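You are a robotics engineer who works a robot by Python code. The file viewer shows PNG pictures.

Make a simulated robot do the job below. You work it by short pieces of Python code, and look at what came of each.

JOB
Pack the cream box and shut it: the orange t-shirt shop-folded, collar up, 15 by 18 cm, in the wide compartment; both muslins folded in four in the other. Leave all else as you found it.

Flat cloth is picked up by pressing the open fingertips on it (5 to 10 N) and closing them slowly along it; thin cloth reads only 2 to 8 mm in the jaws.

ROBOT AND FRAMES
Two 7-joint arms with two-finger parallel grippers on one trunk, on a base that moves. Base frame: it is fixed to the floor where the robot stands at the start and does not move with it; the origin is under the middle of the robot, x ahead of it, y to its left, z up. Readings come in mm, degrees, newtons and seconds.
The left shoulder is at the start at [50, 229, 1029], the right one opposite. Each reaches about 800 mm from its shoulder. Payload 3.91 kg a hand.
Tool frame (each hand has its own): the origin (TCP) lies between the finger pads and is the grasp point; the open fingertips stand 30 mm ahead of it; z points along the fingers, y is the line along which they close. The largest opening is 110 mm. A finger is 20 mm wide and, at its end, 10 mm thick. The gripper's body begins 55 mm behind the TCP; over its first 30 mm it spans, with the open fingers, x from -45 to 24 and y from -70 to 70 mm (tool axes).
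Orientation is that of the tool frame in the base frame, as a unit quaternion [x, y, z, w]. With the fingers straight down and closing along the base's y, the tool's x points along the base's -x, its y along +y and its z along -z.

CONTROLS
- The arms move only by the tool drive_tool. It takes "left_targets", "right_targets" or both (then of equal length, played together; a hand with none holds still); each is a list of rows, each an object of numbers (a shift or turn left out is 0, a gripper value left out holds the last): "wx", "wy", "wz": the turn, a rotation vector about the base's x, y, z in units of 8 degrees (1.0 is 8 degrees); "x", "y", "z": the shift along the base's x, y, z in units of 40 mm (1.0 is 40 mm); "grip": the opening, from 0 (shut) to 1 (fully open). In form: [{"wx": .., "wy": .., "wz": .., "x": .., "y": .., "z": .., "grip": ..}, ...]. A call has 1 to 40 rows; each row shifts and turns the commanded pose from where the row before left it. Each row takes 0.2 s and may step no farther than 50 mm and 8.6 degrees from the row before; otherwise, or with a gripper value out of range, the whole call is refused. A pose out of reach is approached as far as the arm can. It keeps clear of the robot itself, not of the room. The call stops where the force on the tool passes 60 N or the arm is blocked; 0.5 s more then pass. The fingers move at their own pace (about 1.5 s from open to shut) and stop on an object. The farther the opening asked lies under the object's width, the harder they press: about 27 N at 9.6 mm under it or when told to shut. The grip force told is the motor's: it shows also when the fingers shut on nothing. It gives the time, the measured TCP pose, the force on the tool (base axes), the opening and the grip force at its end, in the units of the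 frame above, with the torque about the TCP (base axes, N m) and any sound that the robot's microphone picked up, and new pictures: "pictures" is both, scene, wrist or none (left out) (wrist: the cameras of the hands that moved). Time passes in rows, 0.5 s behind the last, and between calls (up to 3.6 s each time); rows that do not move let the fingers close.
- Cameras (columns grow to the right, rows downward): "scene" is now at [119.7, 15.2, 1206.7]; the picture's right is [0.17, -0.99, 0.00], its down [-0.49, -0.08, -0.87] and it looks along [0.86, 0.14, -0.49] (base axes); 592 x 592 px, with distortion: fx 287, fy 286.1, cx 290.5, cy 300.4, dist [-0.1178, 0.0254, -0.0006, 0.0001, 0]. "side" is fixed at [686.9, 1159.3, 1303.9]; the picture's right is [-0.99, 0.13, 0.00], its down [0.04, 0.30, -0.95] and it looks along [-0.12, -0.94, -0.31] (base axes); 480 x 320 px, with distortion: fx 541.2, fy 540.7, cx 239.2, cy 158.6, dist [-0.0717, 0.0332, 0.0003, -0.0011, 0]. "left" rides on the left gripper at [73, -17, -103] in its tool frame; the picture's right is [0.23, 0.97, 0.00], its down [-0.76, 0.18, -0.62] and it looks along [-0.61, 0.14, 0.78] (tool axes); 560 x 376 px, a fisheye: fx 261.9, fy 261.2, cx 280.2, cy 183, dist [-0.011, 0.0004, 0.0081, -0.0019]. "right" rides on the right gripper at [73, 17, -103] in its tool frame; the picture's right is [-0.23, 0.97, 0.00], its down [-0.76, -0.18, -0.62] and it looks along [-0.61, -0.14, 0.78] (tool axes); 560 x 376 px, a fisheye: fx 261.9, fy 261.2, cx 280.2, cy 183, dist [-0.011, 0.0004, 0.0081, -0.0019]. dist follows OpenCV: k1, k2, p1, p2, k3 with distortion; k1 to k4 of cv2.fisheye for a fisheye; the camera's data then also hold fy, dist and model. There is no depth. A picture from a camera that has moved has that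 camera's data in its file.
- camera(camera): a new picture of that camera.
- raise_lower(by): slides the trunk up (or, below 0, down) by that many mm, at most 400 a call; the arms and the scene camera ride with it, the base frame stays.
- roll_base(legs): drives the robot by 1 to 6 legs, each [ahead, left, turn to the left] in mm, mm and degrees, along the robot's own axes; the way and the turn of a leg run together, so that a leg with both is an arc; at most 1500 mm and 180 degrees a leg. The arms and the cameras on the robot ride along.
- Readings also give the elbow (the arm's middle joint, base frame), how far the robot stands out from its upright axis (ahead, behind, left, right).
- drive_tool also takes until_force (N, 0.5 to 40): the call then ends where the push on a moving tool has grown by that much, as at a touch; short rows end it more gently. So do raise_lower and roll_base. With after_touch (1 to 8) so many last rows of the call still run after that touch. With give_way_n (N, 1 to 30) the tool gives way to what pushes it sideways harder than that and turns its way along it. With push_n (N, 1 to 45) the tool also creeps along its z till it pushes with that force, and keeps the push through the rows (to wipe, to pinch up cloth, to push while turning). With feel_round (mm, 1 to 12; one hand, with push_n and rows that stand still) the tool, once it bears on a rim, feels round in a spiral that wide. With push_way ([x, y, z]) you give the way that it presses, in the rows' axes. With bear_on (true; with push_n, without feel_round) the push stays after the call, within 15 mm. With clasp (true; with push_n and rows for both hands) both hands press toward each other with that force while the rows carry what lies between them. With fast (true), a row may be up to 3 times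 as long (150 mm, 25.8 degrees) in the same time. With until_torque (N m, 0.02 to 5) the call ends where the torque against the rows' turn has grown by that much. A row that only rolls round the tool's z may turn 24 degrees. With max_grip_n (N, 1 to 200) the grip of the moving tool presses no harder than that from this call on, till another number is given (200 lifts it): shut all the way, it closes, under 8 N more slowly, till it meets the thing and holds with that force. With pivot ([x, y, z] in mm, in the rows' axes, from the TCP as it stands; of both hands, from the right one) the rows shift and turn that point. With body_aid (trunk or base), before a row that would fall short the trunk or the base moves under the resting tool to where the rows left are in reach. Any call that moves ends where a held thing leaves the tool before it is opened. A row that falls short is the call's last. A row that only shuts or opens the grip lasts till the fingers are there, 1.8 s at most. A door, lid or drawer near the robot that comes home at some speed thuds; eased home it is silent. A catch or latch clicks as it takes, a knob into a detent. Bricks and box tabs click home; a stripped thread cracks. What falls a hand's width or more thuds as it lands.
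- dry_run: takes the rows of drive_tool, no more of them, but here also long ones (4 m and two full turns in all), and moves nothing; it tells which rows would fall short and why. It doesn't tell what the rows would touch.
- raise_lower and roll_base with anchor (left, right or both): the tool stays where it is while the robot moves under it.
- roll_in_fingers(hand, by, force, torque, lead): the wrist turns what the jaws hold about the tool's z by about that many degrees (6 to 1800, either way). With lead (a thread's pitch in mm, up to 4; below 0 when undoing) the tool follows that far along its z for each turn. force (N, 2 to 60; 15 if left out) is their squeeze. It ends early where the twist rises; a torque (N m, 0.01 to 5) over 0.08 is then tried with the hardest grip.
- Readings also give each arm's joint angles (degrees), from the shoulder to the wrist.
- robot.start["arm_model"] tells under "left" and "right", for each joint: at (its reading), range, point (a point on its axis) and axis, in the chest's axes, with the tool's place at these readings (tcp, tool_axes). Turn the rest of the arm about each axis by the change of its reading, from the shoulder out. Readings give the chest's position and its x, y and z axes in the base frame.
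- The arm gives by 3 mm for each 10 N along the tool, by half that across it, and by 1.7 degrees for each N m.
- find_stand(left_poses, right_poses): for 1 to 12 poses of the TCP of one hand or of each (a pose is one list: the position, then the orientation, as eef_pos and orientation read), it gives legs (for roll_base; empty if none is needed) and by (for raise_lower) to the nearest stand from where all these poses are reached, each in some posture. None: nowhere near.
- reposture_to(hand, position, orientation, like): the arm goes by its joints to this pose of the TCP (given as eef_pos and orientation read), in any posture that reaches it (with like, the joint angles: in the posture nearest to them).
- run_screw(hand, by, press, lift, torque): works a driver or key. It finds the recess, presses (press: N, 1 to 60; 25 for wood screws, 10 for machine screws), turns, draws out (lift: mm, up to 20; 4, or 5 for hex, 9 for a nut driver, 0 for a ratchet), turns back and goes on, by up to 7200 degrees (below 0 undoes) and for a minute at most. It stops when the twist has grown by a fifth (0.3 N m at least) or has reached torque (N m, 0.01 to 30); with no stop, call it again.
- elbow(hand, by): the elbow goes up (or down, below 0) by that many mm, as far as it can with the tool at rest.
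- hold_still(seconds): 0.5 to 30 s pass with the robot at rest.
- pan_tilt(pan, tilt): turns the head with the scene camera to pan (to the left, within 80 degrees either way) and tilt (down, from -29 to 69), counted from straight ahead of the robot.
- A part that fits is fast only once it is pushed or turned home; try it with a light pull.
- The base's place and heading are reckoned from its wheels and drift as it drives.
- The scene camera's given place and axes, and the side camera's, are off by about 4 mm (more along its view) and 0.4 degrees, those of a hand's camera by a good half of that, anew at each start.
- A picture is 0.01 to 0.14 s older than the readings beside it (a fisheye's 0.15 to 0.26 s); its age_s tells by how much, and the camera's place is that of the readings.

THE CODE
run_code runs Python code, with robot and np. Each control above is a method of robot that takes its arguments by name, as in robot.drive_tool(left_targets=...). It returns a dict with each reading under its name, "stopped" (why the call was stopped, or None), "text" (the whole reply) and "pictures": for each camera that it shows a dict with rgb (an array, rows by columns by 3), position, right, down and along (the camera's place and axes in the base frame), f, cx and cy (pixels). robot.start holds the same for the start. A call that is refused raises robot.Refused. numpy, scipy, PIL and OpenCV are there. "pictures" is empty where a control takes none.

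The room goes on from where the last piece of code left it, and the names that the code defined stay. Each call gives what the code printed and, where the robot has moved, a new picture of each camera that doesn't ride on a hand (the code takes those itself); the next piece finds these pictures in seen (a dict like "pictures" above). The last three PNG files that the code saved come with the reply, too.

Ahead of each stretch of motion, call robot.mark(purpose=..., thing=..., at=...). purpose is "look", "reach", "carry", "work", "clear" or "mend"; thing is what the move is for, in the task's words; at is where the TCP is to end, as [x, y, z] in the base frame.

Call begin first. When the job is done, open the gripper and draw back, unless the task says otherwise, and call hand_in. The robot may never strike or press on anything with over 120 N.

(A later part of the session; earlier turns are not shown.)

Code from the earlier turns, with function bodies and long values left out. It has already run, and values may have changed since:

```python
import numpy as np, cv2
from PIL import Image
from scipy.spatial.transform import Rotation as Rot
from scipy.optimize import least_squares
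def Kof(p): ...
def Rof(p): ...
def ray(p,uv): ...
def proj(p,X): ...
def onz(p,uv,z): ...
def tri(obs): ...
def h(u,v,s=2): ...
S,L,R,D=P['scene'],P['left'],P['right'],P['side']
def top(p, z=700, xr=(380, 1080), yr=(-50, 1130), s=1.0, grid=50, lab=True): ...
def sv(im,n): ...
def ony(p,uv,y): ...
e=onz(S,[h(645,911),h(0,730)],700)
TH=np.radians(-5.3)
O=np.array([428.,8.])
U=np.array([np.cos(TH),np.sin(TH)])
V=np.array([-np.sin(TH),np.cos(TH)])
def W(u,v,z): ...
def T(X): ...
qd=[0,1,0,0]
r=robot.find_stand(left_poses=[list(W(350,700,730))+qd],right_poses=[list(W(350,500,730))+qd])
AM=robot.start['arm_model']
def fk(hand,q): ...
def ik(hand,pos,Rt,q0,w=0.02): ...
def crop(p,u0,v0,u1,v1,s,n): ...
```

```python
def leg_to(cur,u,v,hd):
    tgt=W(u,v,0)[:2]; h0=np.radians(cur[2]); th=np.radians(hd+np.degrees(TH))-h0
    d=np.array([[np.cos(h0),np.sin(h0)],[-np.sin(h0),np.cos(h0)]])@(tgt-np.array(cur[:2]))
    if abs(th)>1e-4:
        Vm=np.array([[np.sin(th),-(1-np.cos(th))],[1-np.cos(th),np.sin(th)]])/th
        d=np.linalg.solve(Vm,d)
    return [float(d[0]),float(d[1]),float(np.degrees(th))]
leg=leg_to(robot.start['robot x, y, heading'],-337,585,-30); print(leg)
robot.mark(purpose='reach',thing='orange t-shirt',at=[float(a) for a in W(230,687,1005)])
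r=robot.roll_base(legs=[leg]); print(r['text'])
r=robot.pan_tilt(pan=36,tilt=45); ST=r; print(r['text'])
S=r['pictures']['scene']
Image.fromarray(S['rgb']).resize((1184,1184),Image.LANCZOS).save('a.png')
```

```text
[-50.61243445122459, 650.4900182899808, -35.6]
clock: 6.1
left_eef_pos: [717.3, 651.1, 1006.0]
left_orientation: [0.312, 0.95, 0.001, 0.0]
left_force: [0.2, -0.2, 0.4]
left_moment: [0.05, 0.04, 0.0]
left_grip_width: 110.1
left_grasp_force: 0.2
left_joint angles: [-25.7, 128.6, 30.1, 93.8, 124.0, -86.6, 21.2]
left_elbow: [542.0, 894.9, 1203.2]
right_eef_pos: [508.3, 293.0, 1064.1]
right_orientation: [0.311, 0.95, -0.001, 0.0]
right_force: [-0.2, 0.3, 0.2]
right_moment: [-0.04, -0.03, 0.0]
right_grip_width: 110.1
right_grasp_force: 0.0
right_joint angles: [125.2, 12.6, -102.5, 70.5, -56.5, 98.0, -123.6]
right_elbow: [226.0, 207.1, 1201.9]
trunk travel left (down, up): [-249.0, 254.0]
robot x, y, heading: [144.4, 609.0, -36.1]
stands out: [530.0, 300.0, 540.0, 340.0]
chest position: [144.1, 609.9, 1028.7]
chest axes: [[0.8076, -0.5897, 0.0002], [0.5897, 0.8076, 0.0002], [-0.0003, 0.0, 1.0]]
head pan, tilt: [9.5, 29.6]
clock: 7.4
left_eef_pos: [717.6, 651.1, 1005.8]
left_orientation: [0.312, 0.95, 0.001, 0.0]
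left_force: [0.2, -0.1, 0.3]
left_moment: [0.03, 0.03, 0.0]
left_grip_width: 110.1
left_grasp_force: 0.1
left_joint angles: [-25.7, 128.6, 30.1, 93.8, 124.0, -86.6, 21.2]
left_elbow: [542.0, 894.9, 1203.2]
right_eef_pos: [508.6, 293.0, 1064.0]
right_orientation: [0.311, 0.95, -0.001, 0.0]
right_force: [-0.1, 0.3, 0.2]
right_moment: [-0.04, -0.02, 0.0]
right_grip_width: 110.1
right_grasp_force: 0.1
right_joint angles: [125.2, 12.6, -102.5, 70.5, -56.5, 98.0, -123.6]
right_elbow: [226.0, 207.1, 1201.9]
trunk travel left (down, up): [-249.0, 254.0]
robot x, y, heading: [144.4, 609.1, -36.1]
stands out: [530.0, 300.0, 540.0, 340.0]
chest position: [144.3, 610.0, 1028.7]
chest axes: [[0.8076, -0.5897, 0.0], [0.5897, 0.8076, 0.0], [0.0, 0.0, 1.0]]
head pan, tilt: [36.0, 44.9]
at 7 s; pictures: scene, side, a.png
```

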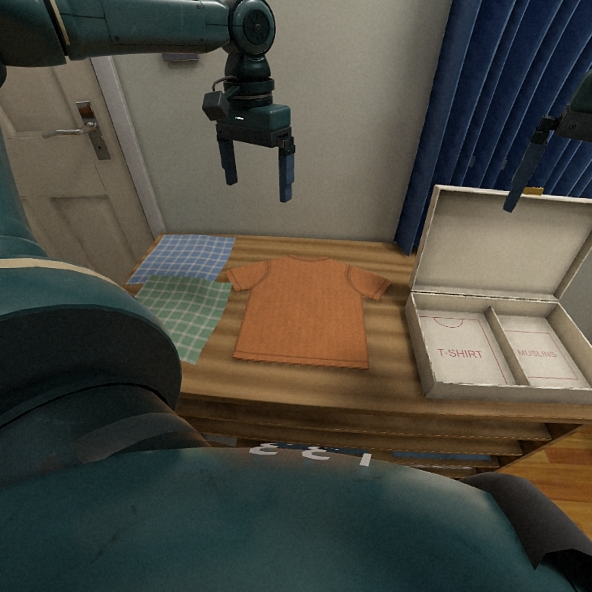

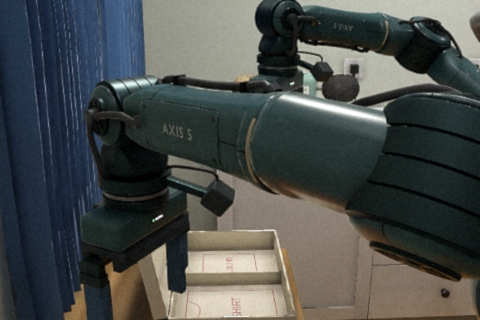

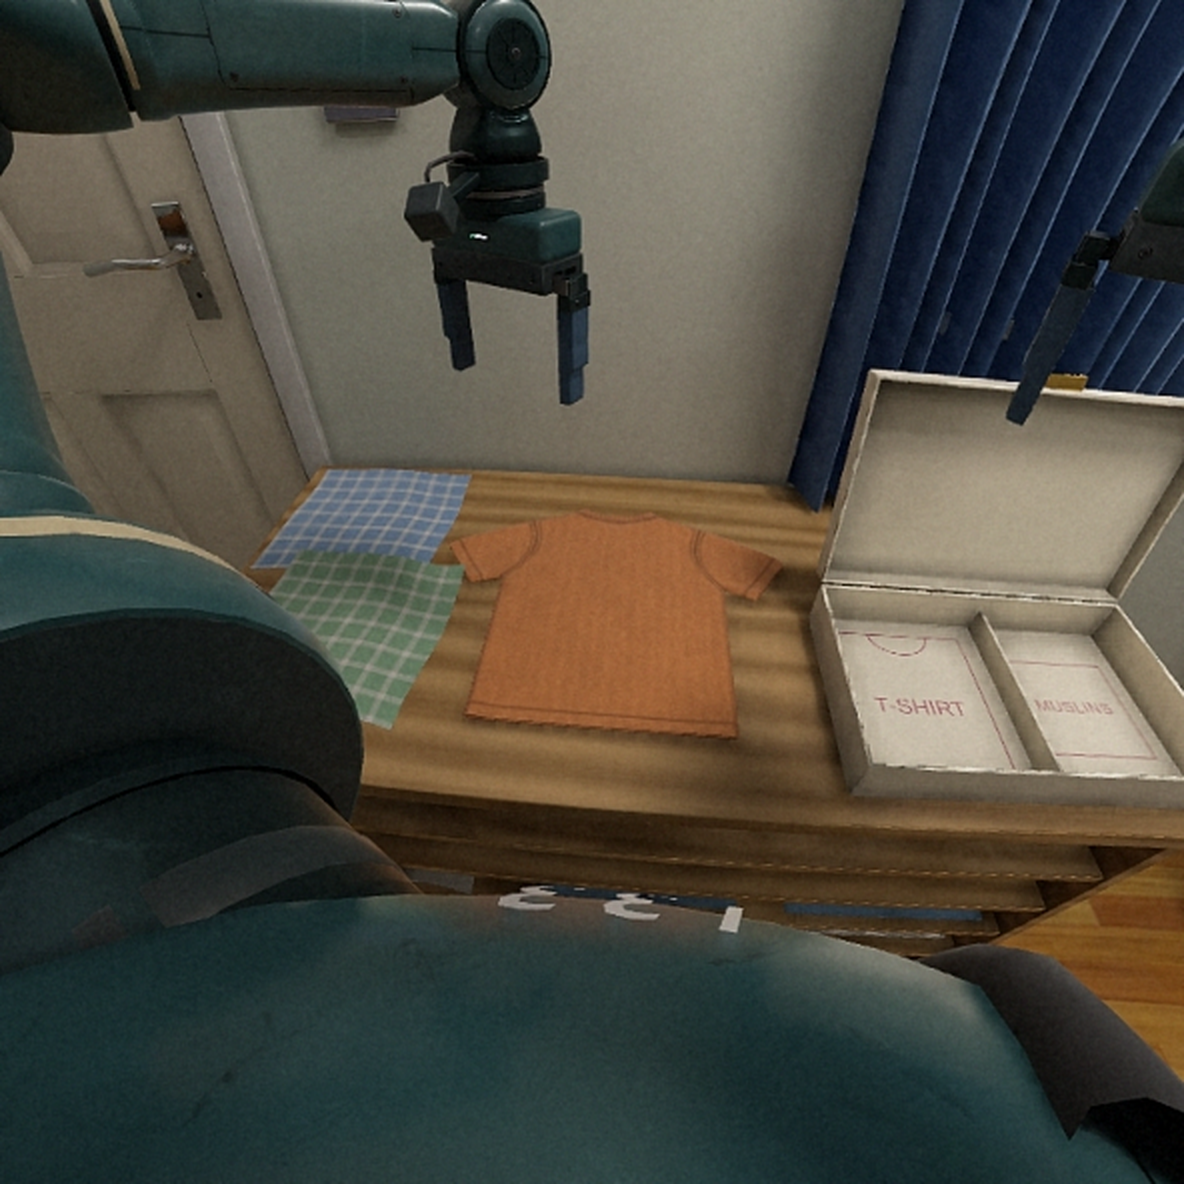

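```python
def topT(p,z=700,ur=(-20,570),vr=(330,900),s=2.0,grid=50,marks=None):
    H=int((ur[1]-ur[0])*s); Wd=int((vr[1]-vr[0])*s)
    us=ur[1]-(np.arange(H)+.5)/s; vs=vr[1]-(np.arange(Wd)+.5)/s
    A,B=np.meshgrid(us,vs,indexing='ij')
    xy=O+A.ravel()[:,None]*U+B.ravel()[:,None]*V
    pts=np.c_[xy,np.full(A.size,z)]
    uv=proj(p,pts); c=(pts-p['position'])@Rof(p)
    bad=c[:,2]<=(0.35 if p['model']!='fisheye' else .1)*np.linalg.norm(c,axis=1)
    uv[bad]=-10
    im=np.ascontiguousarray(cv2.remap(p['rgb'],uv[:,0].reshape(H,Wd).astype(np.float32),uv[:,1].reshape(H,Wd).astype(np.float32),cv2.INTER_CUBIC))
    if grid:
        ov=im.copy()
        gu=range(int(np.ceil(ur[0]/grid))*grid,int(ur[1]),grid); gv=range(int(np.ceil(vr[0]/grid))*grid,int(vr[1]),grid)
        for x in gu: r_=int((ur[1]-x)*s); cv2.line(ov,(0,r_),(Wd,r_),(255,255,255),1)
        for y in gv: c_=int((vr[1]-y)*s); cv2.line(ov,(c_,0),(c_,H),(255,255,255),1)
        im=cv2.addWeighted(ov,.22,im,.78,0)
        for x in gu: cv2.putText(im,str(x),(2,int((ur[1]-x)*s)-2),0,.45,(255,255,0),1)
        for y in gv: cv2.putText(im,str(y),(int((vr[1]-y)*s)+2,12),0,.45,(255,255,0),1)
    for m in (marks or []):
        cv2.circle(im,(int((vr[1]-m[1])*s),int((ur[1]-m[0])*s)),3,(0,255,255),1)
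    return im
def cam(c): return robot.camera(camera=c)['pictures'][c]
def big(p,n,s=2): Image.fromarray(p['rgb']).resize((int(p['rgb'].shape[1]*s),int(p['rgb'].shape[0]*s)),Image.LANCZOS).save(n+'.png')
S=cam('scene'); L=cam('left'); R=cam('right'); S1,L1,R1=S,L,R
print(np.abs(cam('scene')['rgb'].astype(int)-S['rgb']).mean())
sv(topT(S,vr=(0,1120),s=1.3),'a'); sv(topT(L,vr=(0,1120),s=1.3),'b'); sv(topT(R,vr=(0,1120),s=1.3),'c')
```

```text
2.407917313428293
at 7 s; pictures: a.png, b.png, c.png
```

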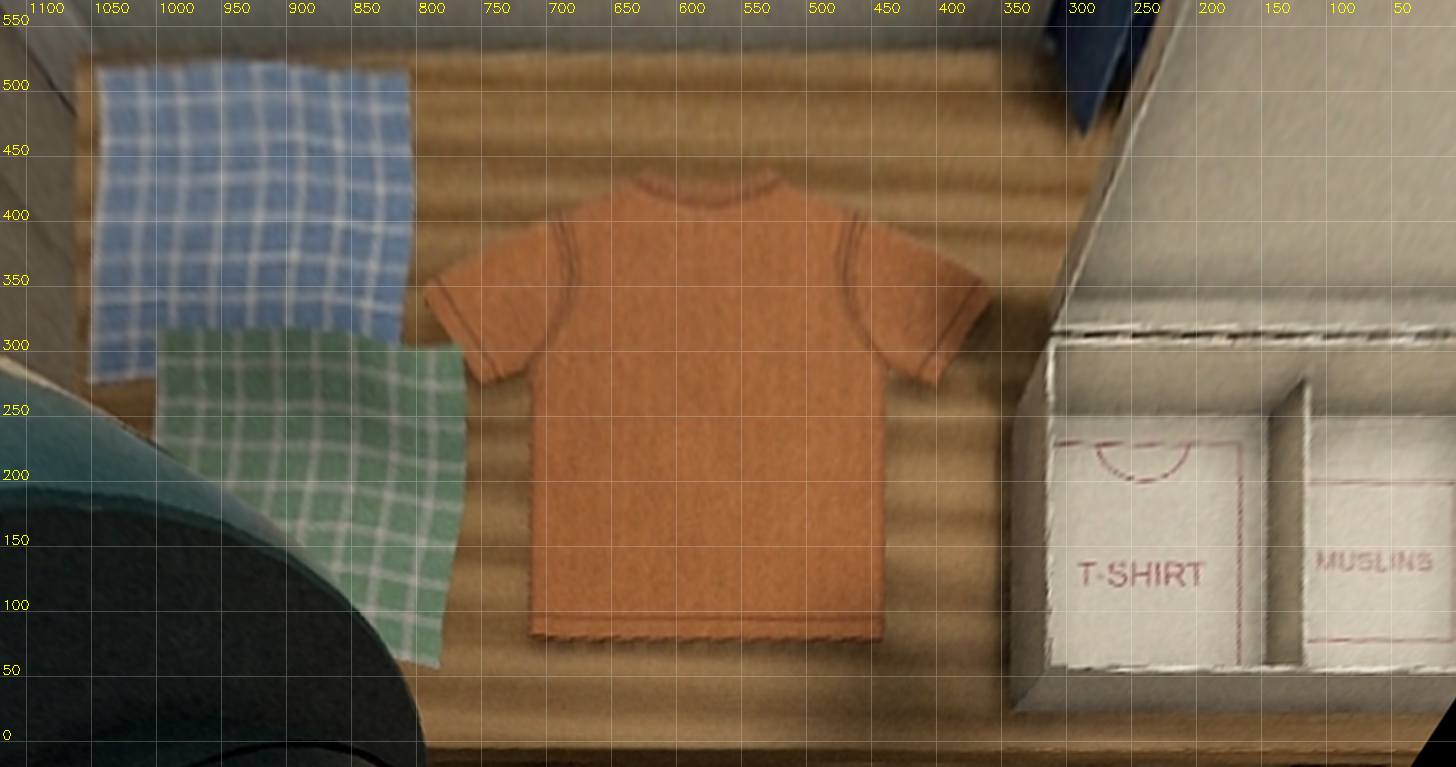

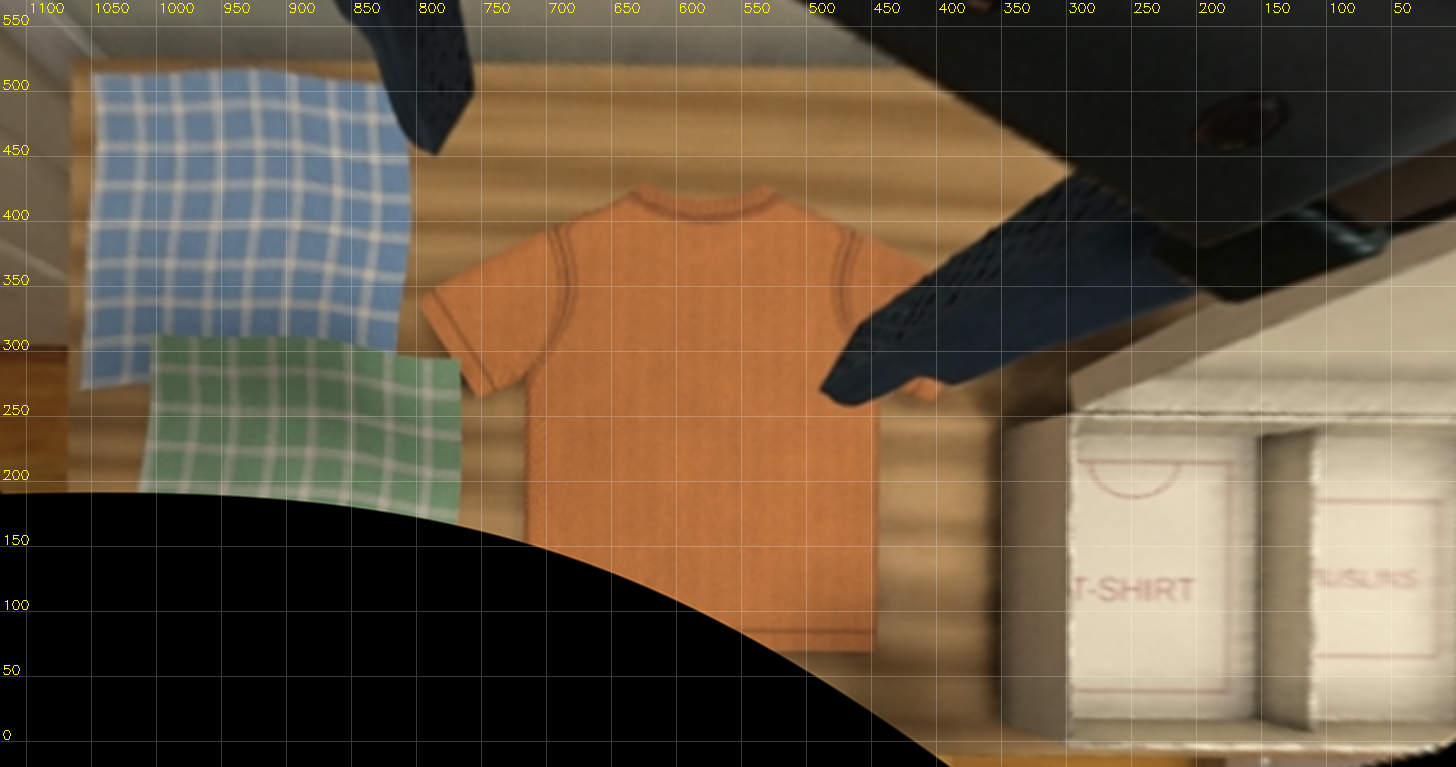

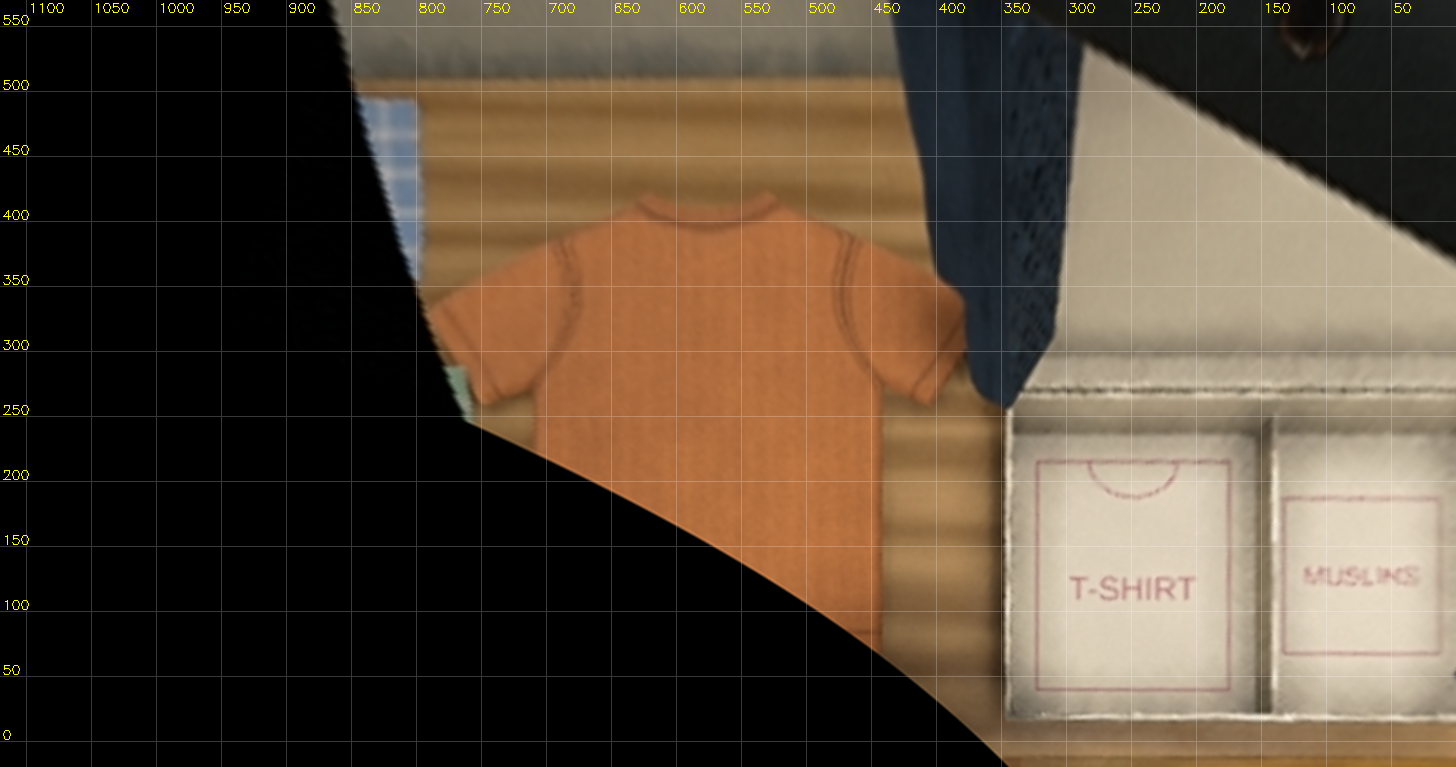

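```python
from scipy.spatial.transform import Slerp
from scipy.interpolate import PchipInterpolator, CubicSpline
RT=Rot.from_euler('z',TH)
def ori(alpha,lean=0,ldir=180):
    """alpha: direction of tool x in table frame (180 = camera toward robot); the hand leans by lean deg toward ldir"""
    base=Rot.from_euler('z',alpha-180,degrees=True)*Rot.from_quat([0,1,0,0])
    a=np.radians(ldir); ax=np.array([-np.sin(a),np.cos(a),0])
    return RT*Rot.from_rotvec(ax*np.radians(lean))*base
def pose(u,v,z,Rm,g=None):
    """fingertip place in table frame -> (tcp, R, opening mm)"""
    return (W(u,v,z)-30*Rm.apply([0,0,1]),Rm,g)
def cur(hand):
    return (np.array(ST[hand+'_eef_pos'],float),Rot.from_quat(ST[hand+'_orientation']),None)
def tip(hand,st=None):
    st=st or ST
    return T(np.array(st[hand+'_eef_pos'])+30*Rot.from_quat(st[hand+'_orientation']).apply([0,0,1]))
GR={'left':110.,'right':110.}
def lowest(ps,hand):
    p,Rm,_=ps; cy=-17 if hand=='left' else 17
    c=[[x,y,z] for x in(-45,24) for y in(-70,70) for z in(-55,-85)]+[[73+a,cy+b,-103+d] for a in(-22,22) for b in(-22,22) for d in(-25,15)]
    return (p+Rm.apply(c))[:,2].min()
def sample(hand,wps,n,ease=True,start=None,ts=None):
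    st=start or cur(hand); wps=[(st[0],st[1],GR[hand] if st[2] is None else st[2])]+list(wps)
    gs=[]
    for w in wps: gs.append(w[2] if w[2] is not None else gs[-1])
    Ps=np.array([w[0] for w in wps]); Rs=Rot.concatenate([w[1] for w in wps])
    if ts is None:
        d=[max(np.linalg.norm(Ps[i+1]-Ps[i]),np.degrees((Rs[i+1]*Rs[i].inv()).magnitude())*5,1e-2) for i in range(len(wps)-1)]
        t=np.r_[0,np.cumsum(d)]; t/=t[-1]
    else: t=np.r_[0,ts]
    k=np.arange(1,n+1)/n
    if ease: k=k-0.6*np.sin(2*np.pi*k)/(2*np.pi)
    k=np.clip(k,0,1)
    pp=PchipInterpolator(t,Ps)(k); rr=Slerp(t,Rs)(k); gg=np.interp(k,t,gs)
    return [(pp[i],rr[i],gg[i]) for i in range(n)]
def rows(hand,ss,start=None):
    p,Rm,_=start or cur(hand); out=[]; gl=GR[hand]
    for i,(q,Rq,g) in enumerate(ss):
        d=(q-p)/40; w=np.degrees((Rq*Rm.inv()).as_rotvec())/8
        row=dict(x=float(d[0]),y=float(d[1]),z=float(d[2]),wx=float(w[0]),wy=float(w[1]),wz=float(w[2]))
        if g is not None and (abs(g-gl)>=4 or (i==len(ss)-1 and abs(g-gl)>1e-3)):
            row['grip']=float(np.clip(g/110,0,1)); gl=g
        out.append(row); p,Rm=q,Rq
    return out
def mx(rw): return round(max(np.linalg.norm([r['x'],r['y'],r['z']])*40 for r in rw),1),round(max(np.linalg.norm([r['wx'],r['wy'],r['wz']])*8 for r in rw),1)
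def show(r=None):
    r=r or ST
    print('t',r['clock'],'stopped',r['stopped'],[l for l in r['text'].split('\n') if not l.split(':')[0] in r or l.startswith('sound')])
    for hd in('left','right'):
        print(hd,'tip',tip(hd,r).round(1),'F',r[hd+'_force'],'w',r[hd+'_grip_width'],'gf',r[hd+'_grasp_force'],'q',r[hd+'_joint angles'],'elb',T(r[hd+'_elbow']).round())
    print('chest z',r['chest position'][2])
import time
def play(l=None,r=None,dry=False,**kw):
    global ST
    a={}
    if l is not None: a['left_targets']=rows('left',l)
    if r is not None: a['right_targets']=rows('right',r)
    print({k:mx(v) for k,v in a.items()},'lowest body',[round(min(lowest(s,hd) for s in ss)) for hd,ss in(('left',l),('right',r)) if ss is not None])
    if dry:
        res=robot.dry_run(**a); print(res['text']); return res
    t0=time.time(); ST=robot.drive_tool(**a,**kw)
    for hd,ss in(('left',l),('right',r)):
        if ss is not None and ss[-1][2] is not None: GR[hd]=ss[-1][2]
    show(); print('wall s',round(time.time()-t0,1)); return ST
def mark(purpose,thing,ps): robot.mark(purpose=purpose,thing=thing,at=[round(float(a),1) for a in ps[0]])
OL=ori(165); OR=ori(45,18,225)
hl=pose(328,765,745,OL,32); hr=pose(92,693,745,OR,32)
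l=sample('left',[pose(310,750,830,OL,40),hl],20); r=sample('right',[pose(70,560,880,ori(85,12,225),50),hr],20)
play(l,r,dry=True)
l2=l+[pose(328,765,702,OL),pose(328,720,765,OL),pose(328,653,780,OL),pose(328,590,760,ori(165,10,225)),pose(328,550,720,ori(165,20,225))]
r2=r+[pose(92,693,702,OR),pose(92,680,725,OR),pose(92,653,735,OR),pose(92,635,728,ori(45,25,240)),pose(92,620,715,ori(45,35,250))]
play(l2,r2,dry=True)
```

```text
{'left_targets': (np.float64(21.5), np.float64(1.9)), 'right_targets': (np.float64(39.0), np.float64(8.4))} lowest body [830, 812]
right hand would fall short: row 15, 16, 17, 18, 19, 20 (row 15: joint 2 at its end (1 is at the shoulder); short by 6.0 mm and 1.0 degrees; no clear posture reaches the last pose from here; it does with the base 71.0 mm ahead and 71.0 to the left; it does with the tool turned by [29.0, -3.0, 7.0] degrees about the base axes; with body_aid the robot looks for a place from which the rows are in reach)
{'left_targets': (np.float64(77.4), np.float64(10.0)), 'right_targets': (np.float64(43.0), np.float64(11.2))} lowest body [775, 744]
left hand would fall short: row 25 (row 25: joint 1, 2 at its end (1 is at the shoulder); short by 58.0 mm and 10.0 degrees; another posture of the arm reaches the last pose; with body_aid the robot looks for a place from which the rows are in reach)
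right hand would fall short: row 15, 16, 17, 18, 19, 20, 21, 22, 23 (row 15: joint 2 at its end (1 is at the shoulder); short by 6.0 mm and 1.0 degrees; another posture of the arm reaches the last pose; with body_aid the robot looks for a place from which the rows are in reach)
at 7 s; pictures: scene, side
```

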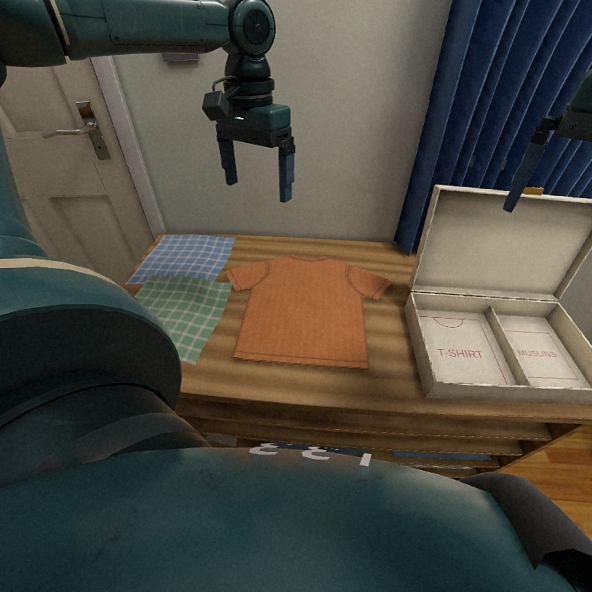

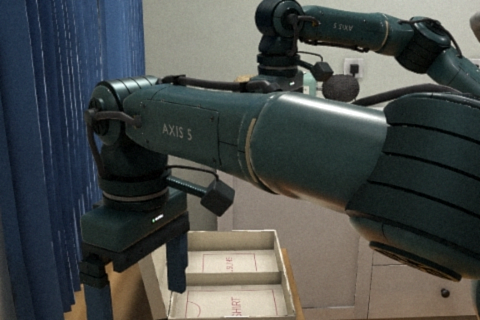

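```python
def chest(st=None):
    st=st or ST
    return np.array(st['chest position']),np.array(st['chest axes']).T
# which way are the chest axes given?
Cp,Cr=chest(); p,Rm,pts=fk('left',ST['left_joint angles']); print(Cp+Cr@p, Cp+Cr.T@p, ST['left_eef_pos'])
def stand(u,v,hd,z=1029): return W(u,v,z),(RT*Rot.from_euler('z',hd,degrees=True)).as_matrix()
def chest(st=None):
    st=st or ST
    C=np.array(st['chest axes']); hd=np.radians(st['robot x, y, heading'][2])
    if abs(C[1,0]-np.sin(hd))>abs(C[0,1]-np.sin(hd)): C=C.T
    return np.array(st['chest position']),C
def solve(hand,ps,q0,C=None,w=0.02):
    Cp,Cr=C or chest()
    q,e=ik(hand,Cr.T@(ps[0]-Cp),Cr.T@ps[1].as_matrix(),np.array(q0,float),w)
    pts=fk(hand,q)[2]@Cr.T+Cp
    return q,e,pts
def chain(hand,pss,q0,C=None):
    out=[]
    for ps in pss:
        q0,e,pts=solve(hand,ps,q0,C); out.append(pts)
        print(hand,q0.round(),'err',round(e,1),'elb',T(pts[3]).round(),'wrist',T(pts[5]).round(),'d',round(np.linalg.norm(pts[5]-pts[1])))
    return out,q0
OL=ori(90,22,90)
Lp=[pose(322,388,760,OL),pose(322,388,702,OL),pose(322,503,800,ori(90,30,95)),pose(322,612,720,ori(90,40,100))]
for q0 in ([100,15,100,50,60,-90,90],[100,15,100,50,-120,90,-90],[100,15,-100,50,60,90,0],[100,15,-100,50,-120,-90,0]):
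    chain('left',Lp,q0); print()
OR=ori(135,0)
chain('right',[pose(92,463,745,OR),pose(92,463,702,OR),pose(92,503,735,OR),pose(92,538,715,ori(135,15,135))],ST['right_joint angles'])
OR=ori(180,20,180)
chain('right',[pose(92,463,745,OR),pose(92,463,702,OR),pose(92,503,735,OR),pose(92,538,715,OR)],ST['right_joint angles'])
```

```text
[ 717.32528117  651.19623584 1006.01789552] [ 279.53612067 1168.36036247 1006.01789552] [717.6, 651.1, 1005.8]
left [103. -11. 146.  48.  65.  61.  92.] err 0.0 elb [  55.  546. 1081.] wrist [322. 471. 964.] d 573
left [ 95. -10. 146.  43.  66.  58.  91.] err 0.0 elb [  65.  550. 1039.] wrist [322. 471. 906.] d 583
left [117.  -4. 146.  75.  75.  62.  63.] err 0.0 elb [  60.  587. 1152.] wrist [312. 613. 990.] d 509
left [108.  12. 146.  79.  89.  65.  33.] err 0.0 elb [ 111.  659. 1106.] wrist [297. 751. 889.] d 496

left [ 103.  -11.  146.   48. -115.  -61.  -88.] err 0.0 elb [  56.  546. 1081.] wrist [322. 470. 964.] d 574
left [  95.  -10.  146.   42. -114.  -58.  -89.] err 0.0 elb [  65.  550. 1039.] wrist [322. 470. 906.] d 583
left [ 117.   -4.  146.   75. -105.  -62. -117.] err 0.0 elb [  60.  587. 1152.] wrist [313. 613. 991.] d 509
left [ 108.   12.  146.   79.  -91.  -65. -147.] err 0.0 elb [ 111.  659. 1105.] wrist [298. 751. 889.] d 496

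left [ 103.   16. -146.   48.  -21.   50.  124.] err 0.0 elb [ 116.  656. 1080.] wrist [322. 471. 964.] d 574
left [  95.   15. -145.   43.  -21.   48.  121.] err 0.0 elb [ 117.  646. 1038.] wrist [322. 471. 906.] d 583
left [ 116.   41. -146.   75.  -29.   41.  118.] err 0.0 elb [ 114.  796. 1122.] wrist [313. 613. 990.] d 509
left [ 104.   63. -139.   79.  -26.   33.   93.] err 0.0 elb [  91.  898. 1051.] wrist [297. 751. 888.] d 496

left [ 100.   26. -146.   60. -163.  -31.  -95.] err 92.5 elb [ 128.  706. 1063.] wrist [311. 534. 897.] d 548
left [  94.   23. -146.   56. -163.  -29.  -97.] err 81.3 elb [ 129.  693. 1031.] wrist [306. 531. 850.] d 558
left [ 108.   46. -146.   78. -163.  -26. -110.] err 89.7 elb [ 119.  819. 1083.] wrist [300. 652. 911.] d 501
left [ 100.   60. -146.   76. -163.  -30. -125.] err 47.7 elb [  99.  885. 1042.] wrist [290. 768. 841.] d 505

right [ 100.  -13. -116.   71.  -70.   68.  -89.] err 0.0 elb [-115.  274. 1073.] wrist [ 92. 463. 965.] d 521
right [  95.  -14. -119.   68.  -72.   64.  -89.] err 0.0 elb [-111.  280. 1047.] wrist [ 92. 463. 922.] d 528
right [  98.  -19. -116.   66.  -70.   68.  -86.] err 0.0 elb [-107.  305. 1062.] wrist [ 92. 503. 955.] d 532
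right [  77.  -22.  -97.   69. -115.   88.  -73.] err 0.1 elb [-110.  327.  962.] wrist [ 52. 578. 928.] d 527
right [  99.   -4. -113.   93. -102.   58. -108.] err 0.0 elb [-130.  229. 1071.] wrist [ 17. 463. 952.] d 450
right [  95.   -6. -117.   90. -106.   55. -106.] err 0.0 elb [-125.  236. 1045.] wrist [ 17. 463. 909.] d 460
right [  98.  -10. -113.   89. -103.   59. -105.] err 0.0 elb [-117.  261. 1060.] wrist [ 17. 503. 942.] d 464
right [  95.  -17. -114.   84. -104.   59. -103.] err 0.0 elb [-108.  293. 1044.] wrist [ 17. 538. 922.] d 480
at 7 s; pictures: none, as the robot has not moved
```

```python
def solve3(hand,ps,j3,q0,C=None):
    Cp,Cr=C or chest(); pos=Cr.T@(ps[0]-Cp); Rt=Cr.T@ps[1].as_matrix()
    lo,hi=np.array(AM[hand]['range']).T
    def f(q):
        p,Rm,_=fk(hand,q); return np.r_[p-pos,200*Rot.from_matrix(Rm@Rt.T).as_rotvec(),q[2]-j3]
    q0=np.array(q0,float); q0[2]=j3
    s=least_squares(f,np.clip(q0,lo+1.1,hi-1.1),bounds=(lo+1,hi-1),max_nfev=80)
    pts=fk(hand,s.x)[2]@Cr.T+Cp
    return s.x,np.linalg.norm(s.fun[:6]),pts
for ps in (Lp[1],Lp[3]):
  for q0 in ([95,15,-145,43,-21,48,121],[95,15,-145,43,159,-48,-59]):
    for j3 in(-140,-120,-100,-80,-60,-40):
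        q0,e,pts=solve3('left',ps,j3,q0); print(q0.round(),round(e,1),T(pts[3]).round())
    print()
```

```text
[  94.   16. -140.   43.  -27.   48.  123.] 0.0 [ 119.  652. 1033.]
[  88.   20. -120.   43.  -50.   53.  130.] 0.0 [ 124.  671. 1009.]
[  81.   23. -100.   43.  -69.   59.  134.] 0.0 [123. 683. 981.]
[ 74.  23. -80.  43. -87.  65. 136.] 0.0 [118. 686. 953.]
[  68.   20.  -60.   43. -105.   72.  135.] 0.0 [108. 681. 925.]
[  62.   16.  -40.   43. -122.   79.  132.] 0.0 [ 94. 667. 900.]

[  94.   16. -140.   43.  153.  -48.  -57.] 0.0 [ 119.  652. 1033.]
[  88.   20. -120.   43.  130.  -53.  -50.] 0.0 [ 123.  671. 1009.]
[  81.   23. -100.   43.  111.  -59.  -46.] 0.0 [123. 683. 981.]
[ 74.  23. -80.  43.  93. -65. -44.] 0.0 [118. 686. 953.]
[ 68.  20. -60.  43.  75. -72. -45.] 0.0 [108. 681. 925.]
[ 62.  16. -40.  43.  58. -79. -48.] 0.0 [ 94. 667. 901.]

[ 105.   62. -140.   79.  -25.   33.   93.] 0.0 [  92.  896. 1053.]
[  92.   67. -120.   79.  -42.   37.  103.] 0.0 [  83.  913. 1024.]
[  78.   69. -100.   79.  -53.   41.  109.] 0.0 [ 75. 922. 999.]
[ 64.  69. -80.  79. -63.  46. 113.] 0.0 [ 68. 926. 974.]
[ 50.  67. -60.  79. -71.  51. 116.] 0.0 [ 60. 926. 947.]
[ 37.  62. -40.  79. -81.  58. 118.] 0.0 [ 51. 921. 914.]

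[ 105.   62. -140.   79.  155.  -33.  -87.] 0.0 [  92.  896. 1053.]
[  92.   67. -120.   79.  138.  -37.  -77.] 0.0 [  83.  913. 1024.]
[  78.   69. -100.   79.  127.  -41.  -71.] 0.0 [ 75. 921. 999.]
[ 64.  69. -80.  79. 117. -46. -67.] 0.0 [ 68. 926. 974.]
[ 50.  67. -60.  79. 109. -51. -64.] 0.0 [ 60. 926. 947.]
[ 37.  62. -40.  79.  99. -58. -62.] 0.0 [ 51. 921. 914.]
at 7 s; pictures: none, as the robot has not moved
```

```python
OL=ori(90,22,90)
mid=pose(270,560,900,ori(100,20,90))
qm,e,pts=solve3('left',mid,-115,[90,40,-115,75,130,-53,-50]); print(qm.round(),e)
Cp,Cr=chest(); q0=np.array(ST['left_joint angles'])
for k in np.linspace(0,1,11):
    p,Rm,pts=fk('left',q0+(qm-q0)*k)
    print(round(k,1),'tcp',T(Cp+Cr@p).round(),'elb',T(Cp+Cr@pts[3]).round(),'wr',T(Cp+Cr@pts[5]).round())
```

```text
[ 118.   58. -115.   88.  115.  -73.  -24.] 2.4807846425305266e-13
0.0 tcp [ 229.  667. 1006.] elb [  31.  894. 1203.] wr [ 228.  667. 1196.]
0.1 tcp [ 244.  739. 1011.] elb [1.000e+00 9.420e+02 1.188e+03] wr [ 236.  756. 1200.]
0.2 tcp [248. 791. 996.] elb [ -22.  979. 1158.] wr [ 237.  829. 1182.]
0.3 tcp [249. 817. 965.] elb [ -32. 1003. 1119.] wr [ 239.  876. 1145.]
0.4 tcp [251. 812. 929.] elb [ -29. 1012. 1077.] wr [ 246.  892. 1101.]
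0.5 tcp [254. 781. 898.] elb [ -12. 1007. 1042.] wr [ 258.  877. 1061.]
0.6 tcp [258. 732. 879.] elb [  13.  989. 1020.] wr [ 272.  838. 1037.]
0.7 tcp [259. 677. 875.] elb [  42.  964. 1014.] wr [ 282.  783. 1031.]
0.8 tcp [260. 627. 883.] elb [  69.  933. 1028.] wr [ 285.  725. 1044.]
0.9 tcp [262. 589. 901.] elb [  87.  904. 1059.] wr [ 280.  673. 1070.]
1.0 tcp [270. 570. 928.] elb [  92.  878. 1105.] wr [ 270.  635. 1107.]
at 7 s; pictures: none, as the robot has not moved
```

```python
OL=ori(90,22,90); OR=ori(135,0)
hl=pose(322,386,745,OL,34); hr=pose(90,461,745,OR,34)
mark('reach','orange t-shirt',hl)
ST=robot.reposture_to(hand='left',position=[float(a) for a in mid[0]],orientation=[float(a) for a in mid[1].as_quat()],like=[float(a) for a in qm]); show()
l=sample('left',[pose(312,430,810,OL,45),hl],14); r=sample('right',[pose(80,430,860,ori(137,0),50),hr],14)
play(l,r,dry=True)
l2=l+[pose(322,386,702,OL),pose(322,420,765,OL),pose(322,503,800,ori(90,30,92)),pose(322,570,770,ori(90,35,95)),pose(322,612,720,ori(90,40,97))]
r2=r+[pose(90,461,702,OR),pose(102,480,722,OR),pose(102,503,732,OR),pose(102,520,725,ori(135,8,135)),pose(102,534,715,ori(135,15,135))]
play(l2,r2,dry=True)
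```

```text
t 12.5 stopped None []
left tip [269.9 560.3 900.3] F [0.1, -0.2, 0.3] w 110.1 gf 0.1 q [113.2, 58.8, -108.7, 87.7, 112.6, -75.1, -23.4] elb [  95.  879. 1093.]
right tip [  53.8  291.1 1033.9] F [0.1, -0.2, 0.2] w 110.1 gf 0.1 q [125.2, 12.6, -102.7, 70.6, -56.4, 97.8, -123.6] elb [-220.  180. 1203.]
chest z 1029.5
{'left_targets': (np.float64(27.0), np.float64(1.7)), 'right_targets': (np.float64(38.1), np.float64(2.1))} lowest body [815, 830]
every row is in reach
{'left_targets': (np.float64(92.9), np.float64(8.0)), 'right_targets': (np.float64(43.0), np.float64(8.0))} lowest body [747, 787]
every row is in reach
at 13 s; pictures: scene, side
```

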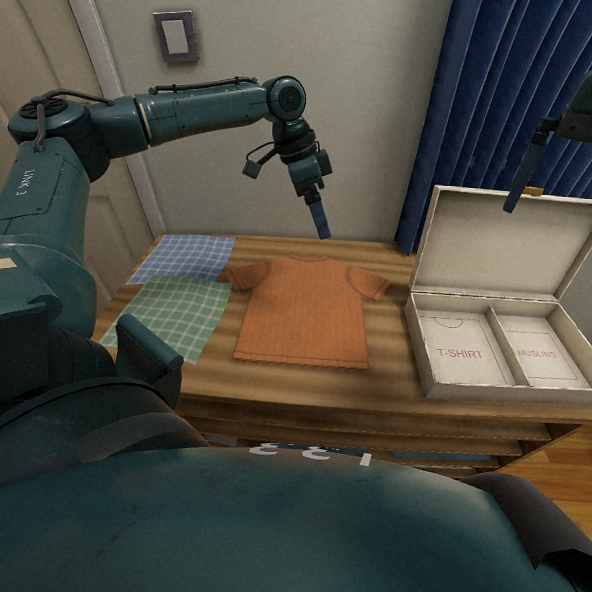

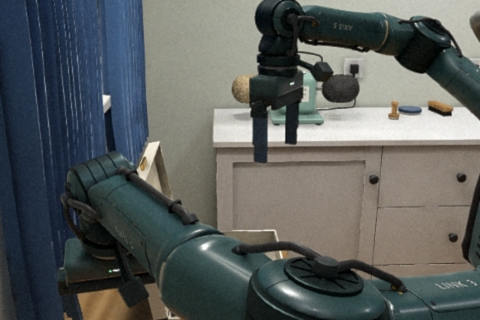

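```python
L2=cam('left'); S2=cam('scene')
mark('reach','orange t-shirt',hl)
play(l,r)
L=cam('left'); R=cam('right'); L3,R3=L,R
big(L,'a'); big(R,'b')
sv(np.hstack([topT(L,ur=(220,440),vr=(300,520),s=3,grid=20),topT(R,ur=(0,220),vr=(380,600),s=3,grid=20)]),'c')
```

```text
{'left_targets': (np.float64(27.0), np.float64(1.7)), 'right_targets': (np.float64(38.1), np.float64(2.1))} lowest body [815, 830]
t 15.7 stopped None []
left tip [322.  385.8 744.4] F [0.2, -0.1, 0.4] w 33.8 gf 0.1 q [88.1, 24.1, -106.1, 46.5, 116.2, -59.7, -43.5] elb [ 128.  689. 1014.]
right tip [ 89.4 461.7 744.3] F [0.1, 0.0, 0.2] w 34.2 gf 0.0 q [101.6, -13.0, -117.7, 71.5, -67.7, 66.0, -89.3] elb [-116.  275. 1080.]
chest z 1029.1
wall s 1.6
at 16 s; pictures: scene, side, a.png, b.png, c.png
```

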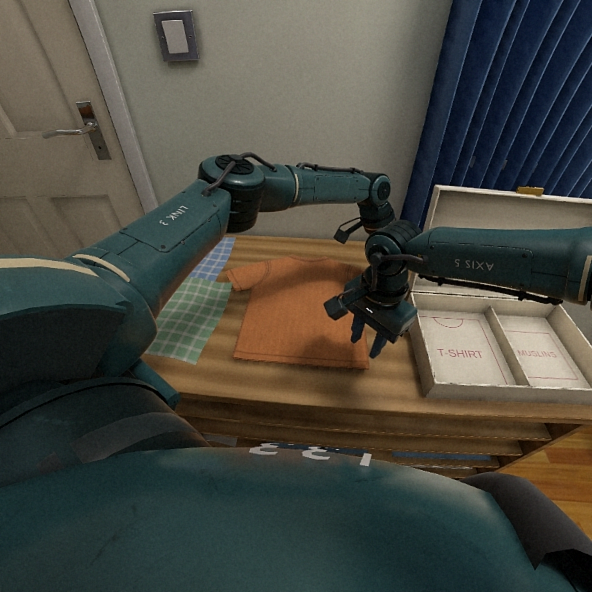

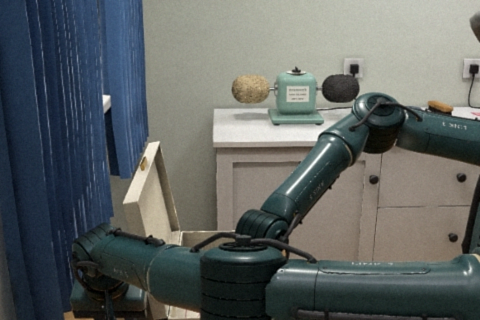

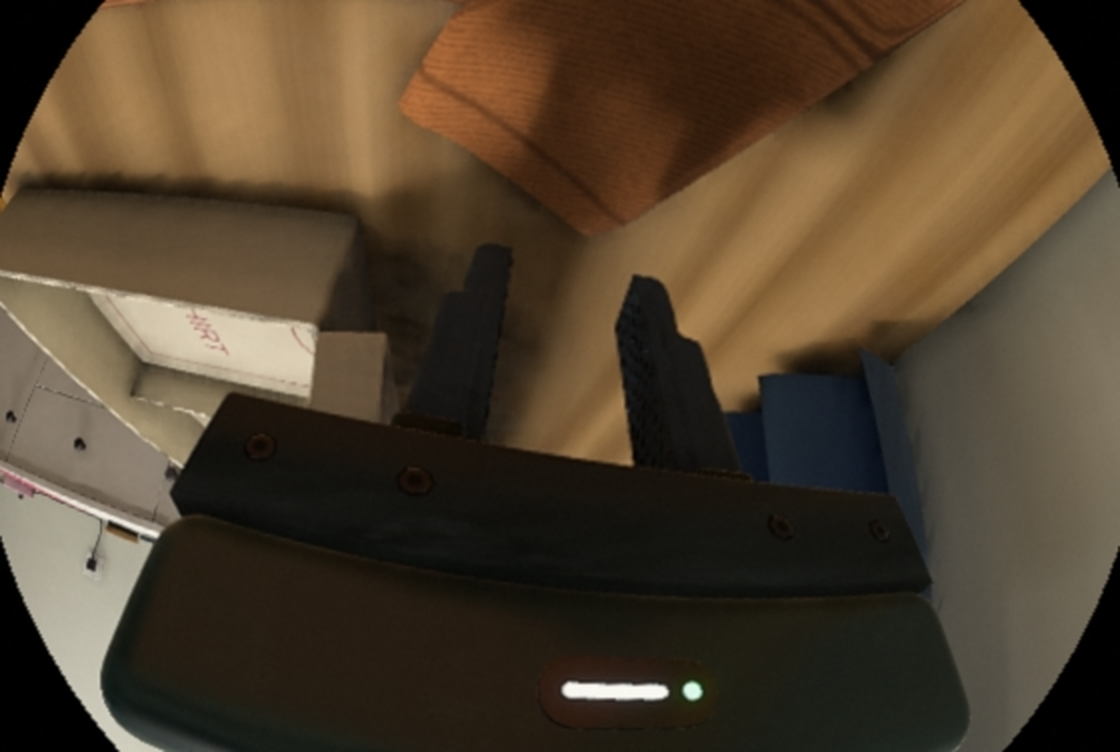

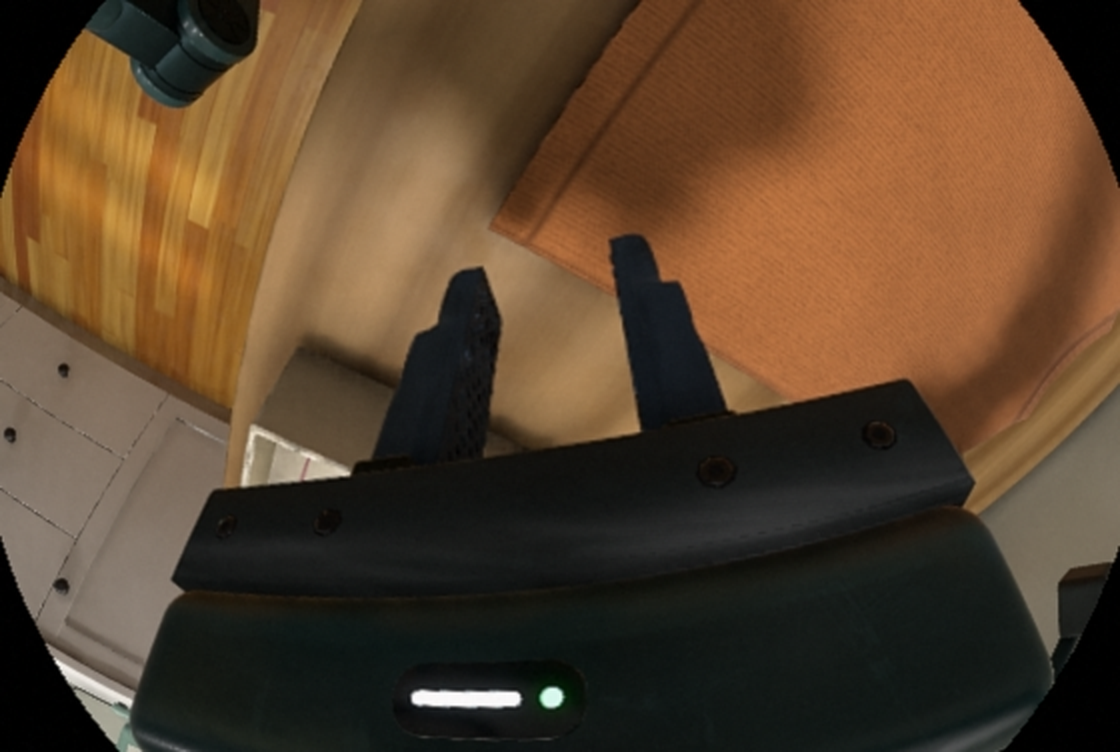

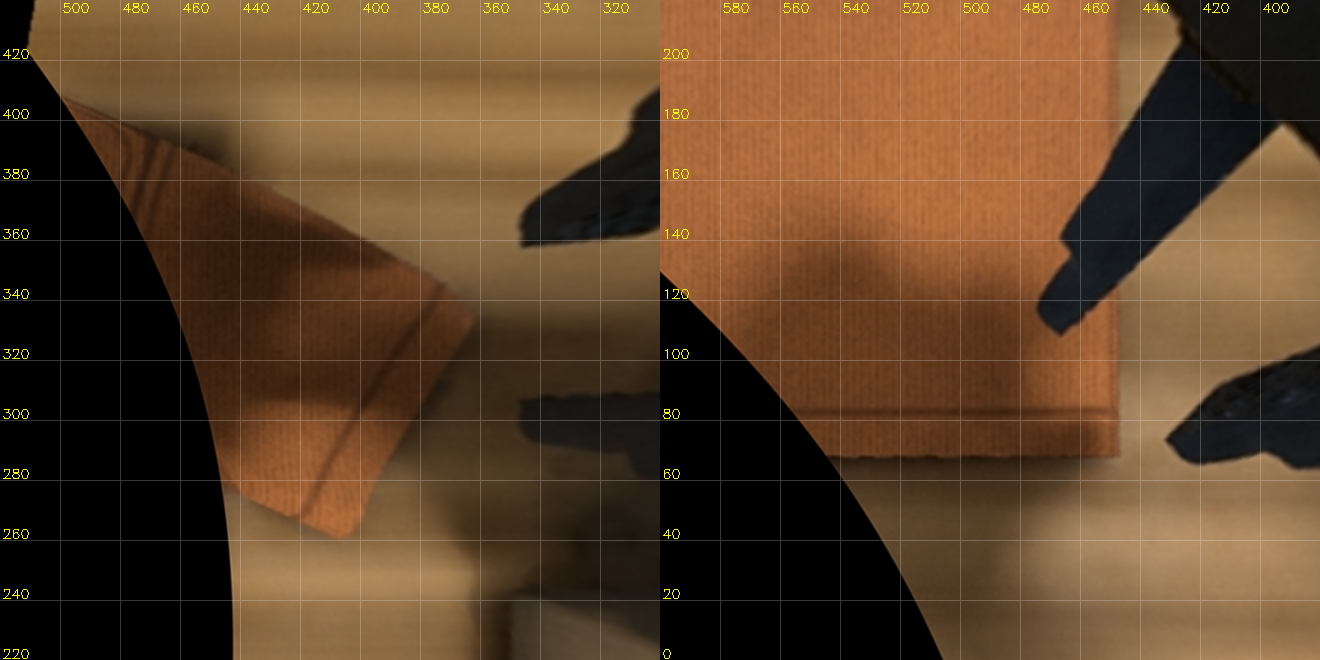

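```python
pl=pose(320,385,715,OL); pr=pose(86.5,465.5,712,OR)
mark('reach','orange t-shirt',pl)
play(sample('left',[pl],5),sample('right',[pr],5))
def still(hand,n): 
    c=cur(hand); return [(c[0],c[1],None)]*n
play(still('left',8),still('right',8),push_n=7,push_way=[0,0,-1])
print(ST['text'])
big(cam('left'),'a'); big(cam('right'),'b')
```

```text
{'left_targets': (np.float64(9.2), np.float64(0.1)), 'right_targets': (np.float64(10.2), np.float64(0.1))} lowest body [785, 797]
t 17.2 stopped None []
left tip [320.3 384.7 715.4] F [0.2, -0.2, 0.4] w 33.8 gf 0.1 q [85.0, 22.8, -105.9, 44.7, 114.9, -57.6, -44.2] elb [126. 682. 998.]
right tip [ 87.8 465.5 713. ] F [0.0, 0.0, -0.1] w 34.2 gf 0.0 q [96.5, -13.2, -117.5, 70.7, -73.3, 65.0, -86.9] elb [-112.  274. 1053.]
chest z 1028.7
wall s 0.8
{'left_targets': (np.float64(0.0), np.float64(0.0)), 'right_targets': (np.float64(0.0), np.float64(0.0))} lowest body [785, 797]
t 18.9 stopped None []
left tip [320.5 384.8 706.6] F [0.2, 0.5, 6.6] w 33.6 gf 0.0 q [83.7, 22.2, -105.2, 43.1, 114.9, -57.2, -45.2] elb [124. 679. 991.]
right tip [ 87.4 464.8 700. ] F [-0.1, -0.3, 7.2] w 34.2 gf 0.1 q [94.9, -13.6, -118.5, 69.8, -74.2, 64.0, -87.0] elb [-111.  276. 1045.]
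chest z 1028.7
wall s 4.2
clock: 18.9
left_eef_pos: [783.5, 372.7, 734.4]
left_orientation: [0.725, 0.662, -0.138, 0.13]
left_force: [0.2, 0.5, 6.6]
left_mean force: [0.23, 0.09, 3.43]
left_moment: [0.07, 0.16, -0.03]
left_grip_width: 33.6
left_grasp_force: 0.0
left_joint angles: [83.7, 22.2, -105.2, 43.1, 114.9, -57.2, -45.2]
left_elbow: [613.9, 673.1, 991.1]
right_eef_pos: [557.8, 462.8, 730.0]
right_orientation: [0.426, 0.905, 0.001, 0.003]
right_force: [-0.1, -0.3, 7.2]
right_mean force: [0.23, -0.08, 2.18]
right_moment: [-0.01, 0.08, 0.0]
right_grip_width: 34.2
right_grasp_force: 0.1
right_joint angles: [94.9, -13.6, -118.5, 69.8, -74.2, 64.0, -87.0]
right_elbow: [343.0, 293.1, 1045.1]
left joints allow a turn about the tool's z of: [120.0, -230.0]
right joints allow a turn about the tool's z of: [270.0, -80.0]
trunk travel left (down, up): [-249.0, 254.0]
robot x, y, heading: [144.4, 609.1, -36.1]
stands out: [700.0, 300.0, 390.0, 300.0]
chest position: [143.9, 610.2, 1028.7]
chest axes: [[0.8076, -0.5897, 0.0012], [0.5897, 0.8076, 0.0003], [-0.0011, 0.0005, 1.0]]
head pan, tilt: [36.0, 44.9]
at 19 s; pictures: scene, side, a.png, b.png
```

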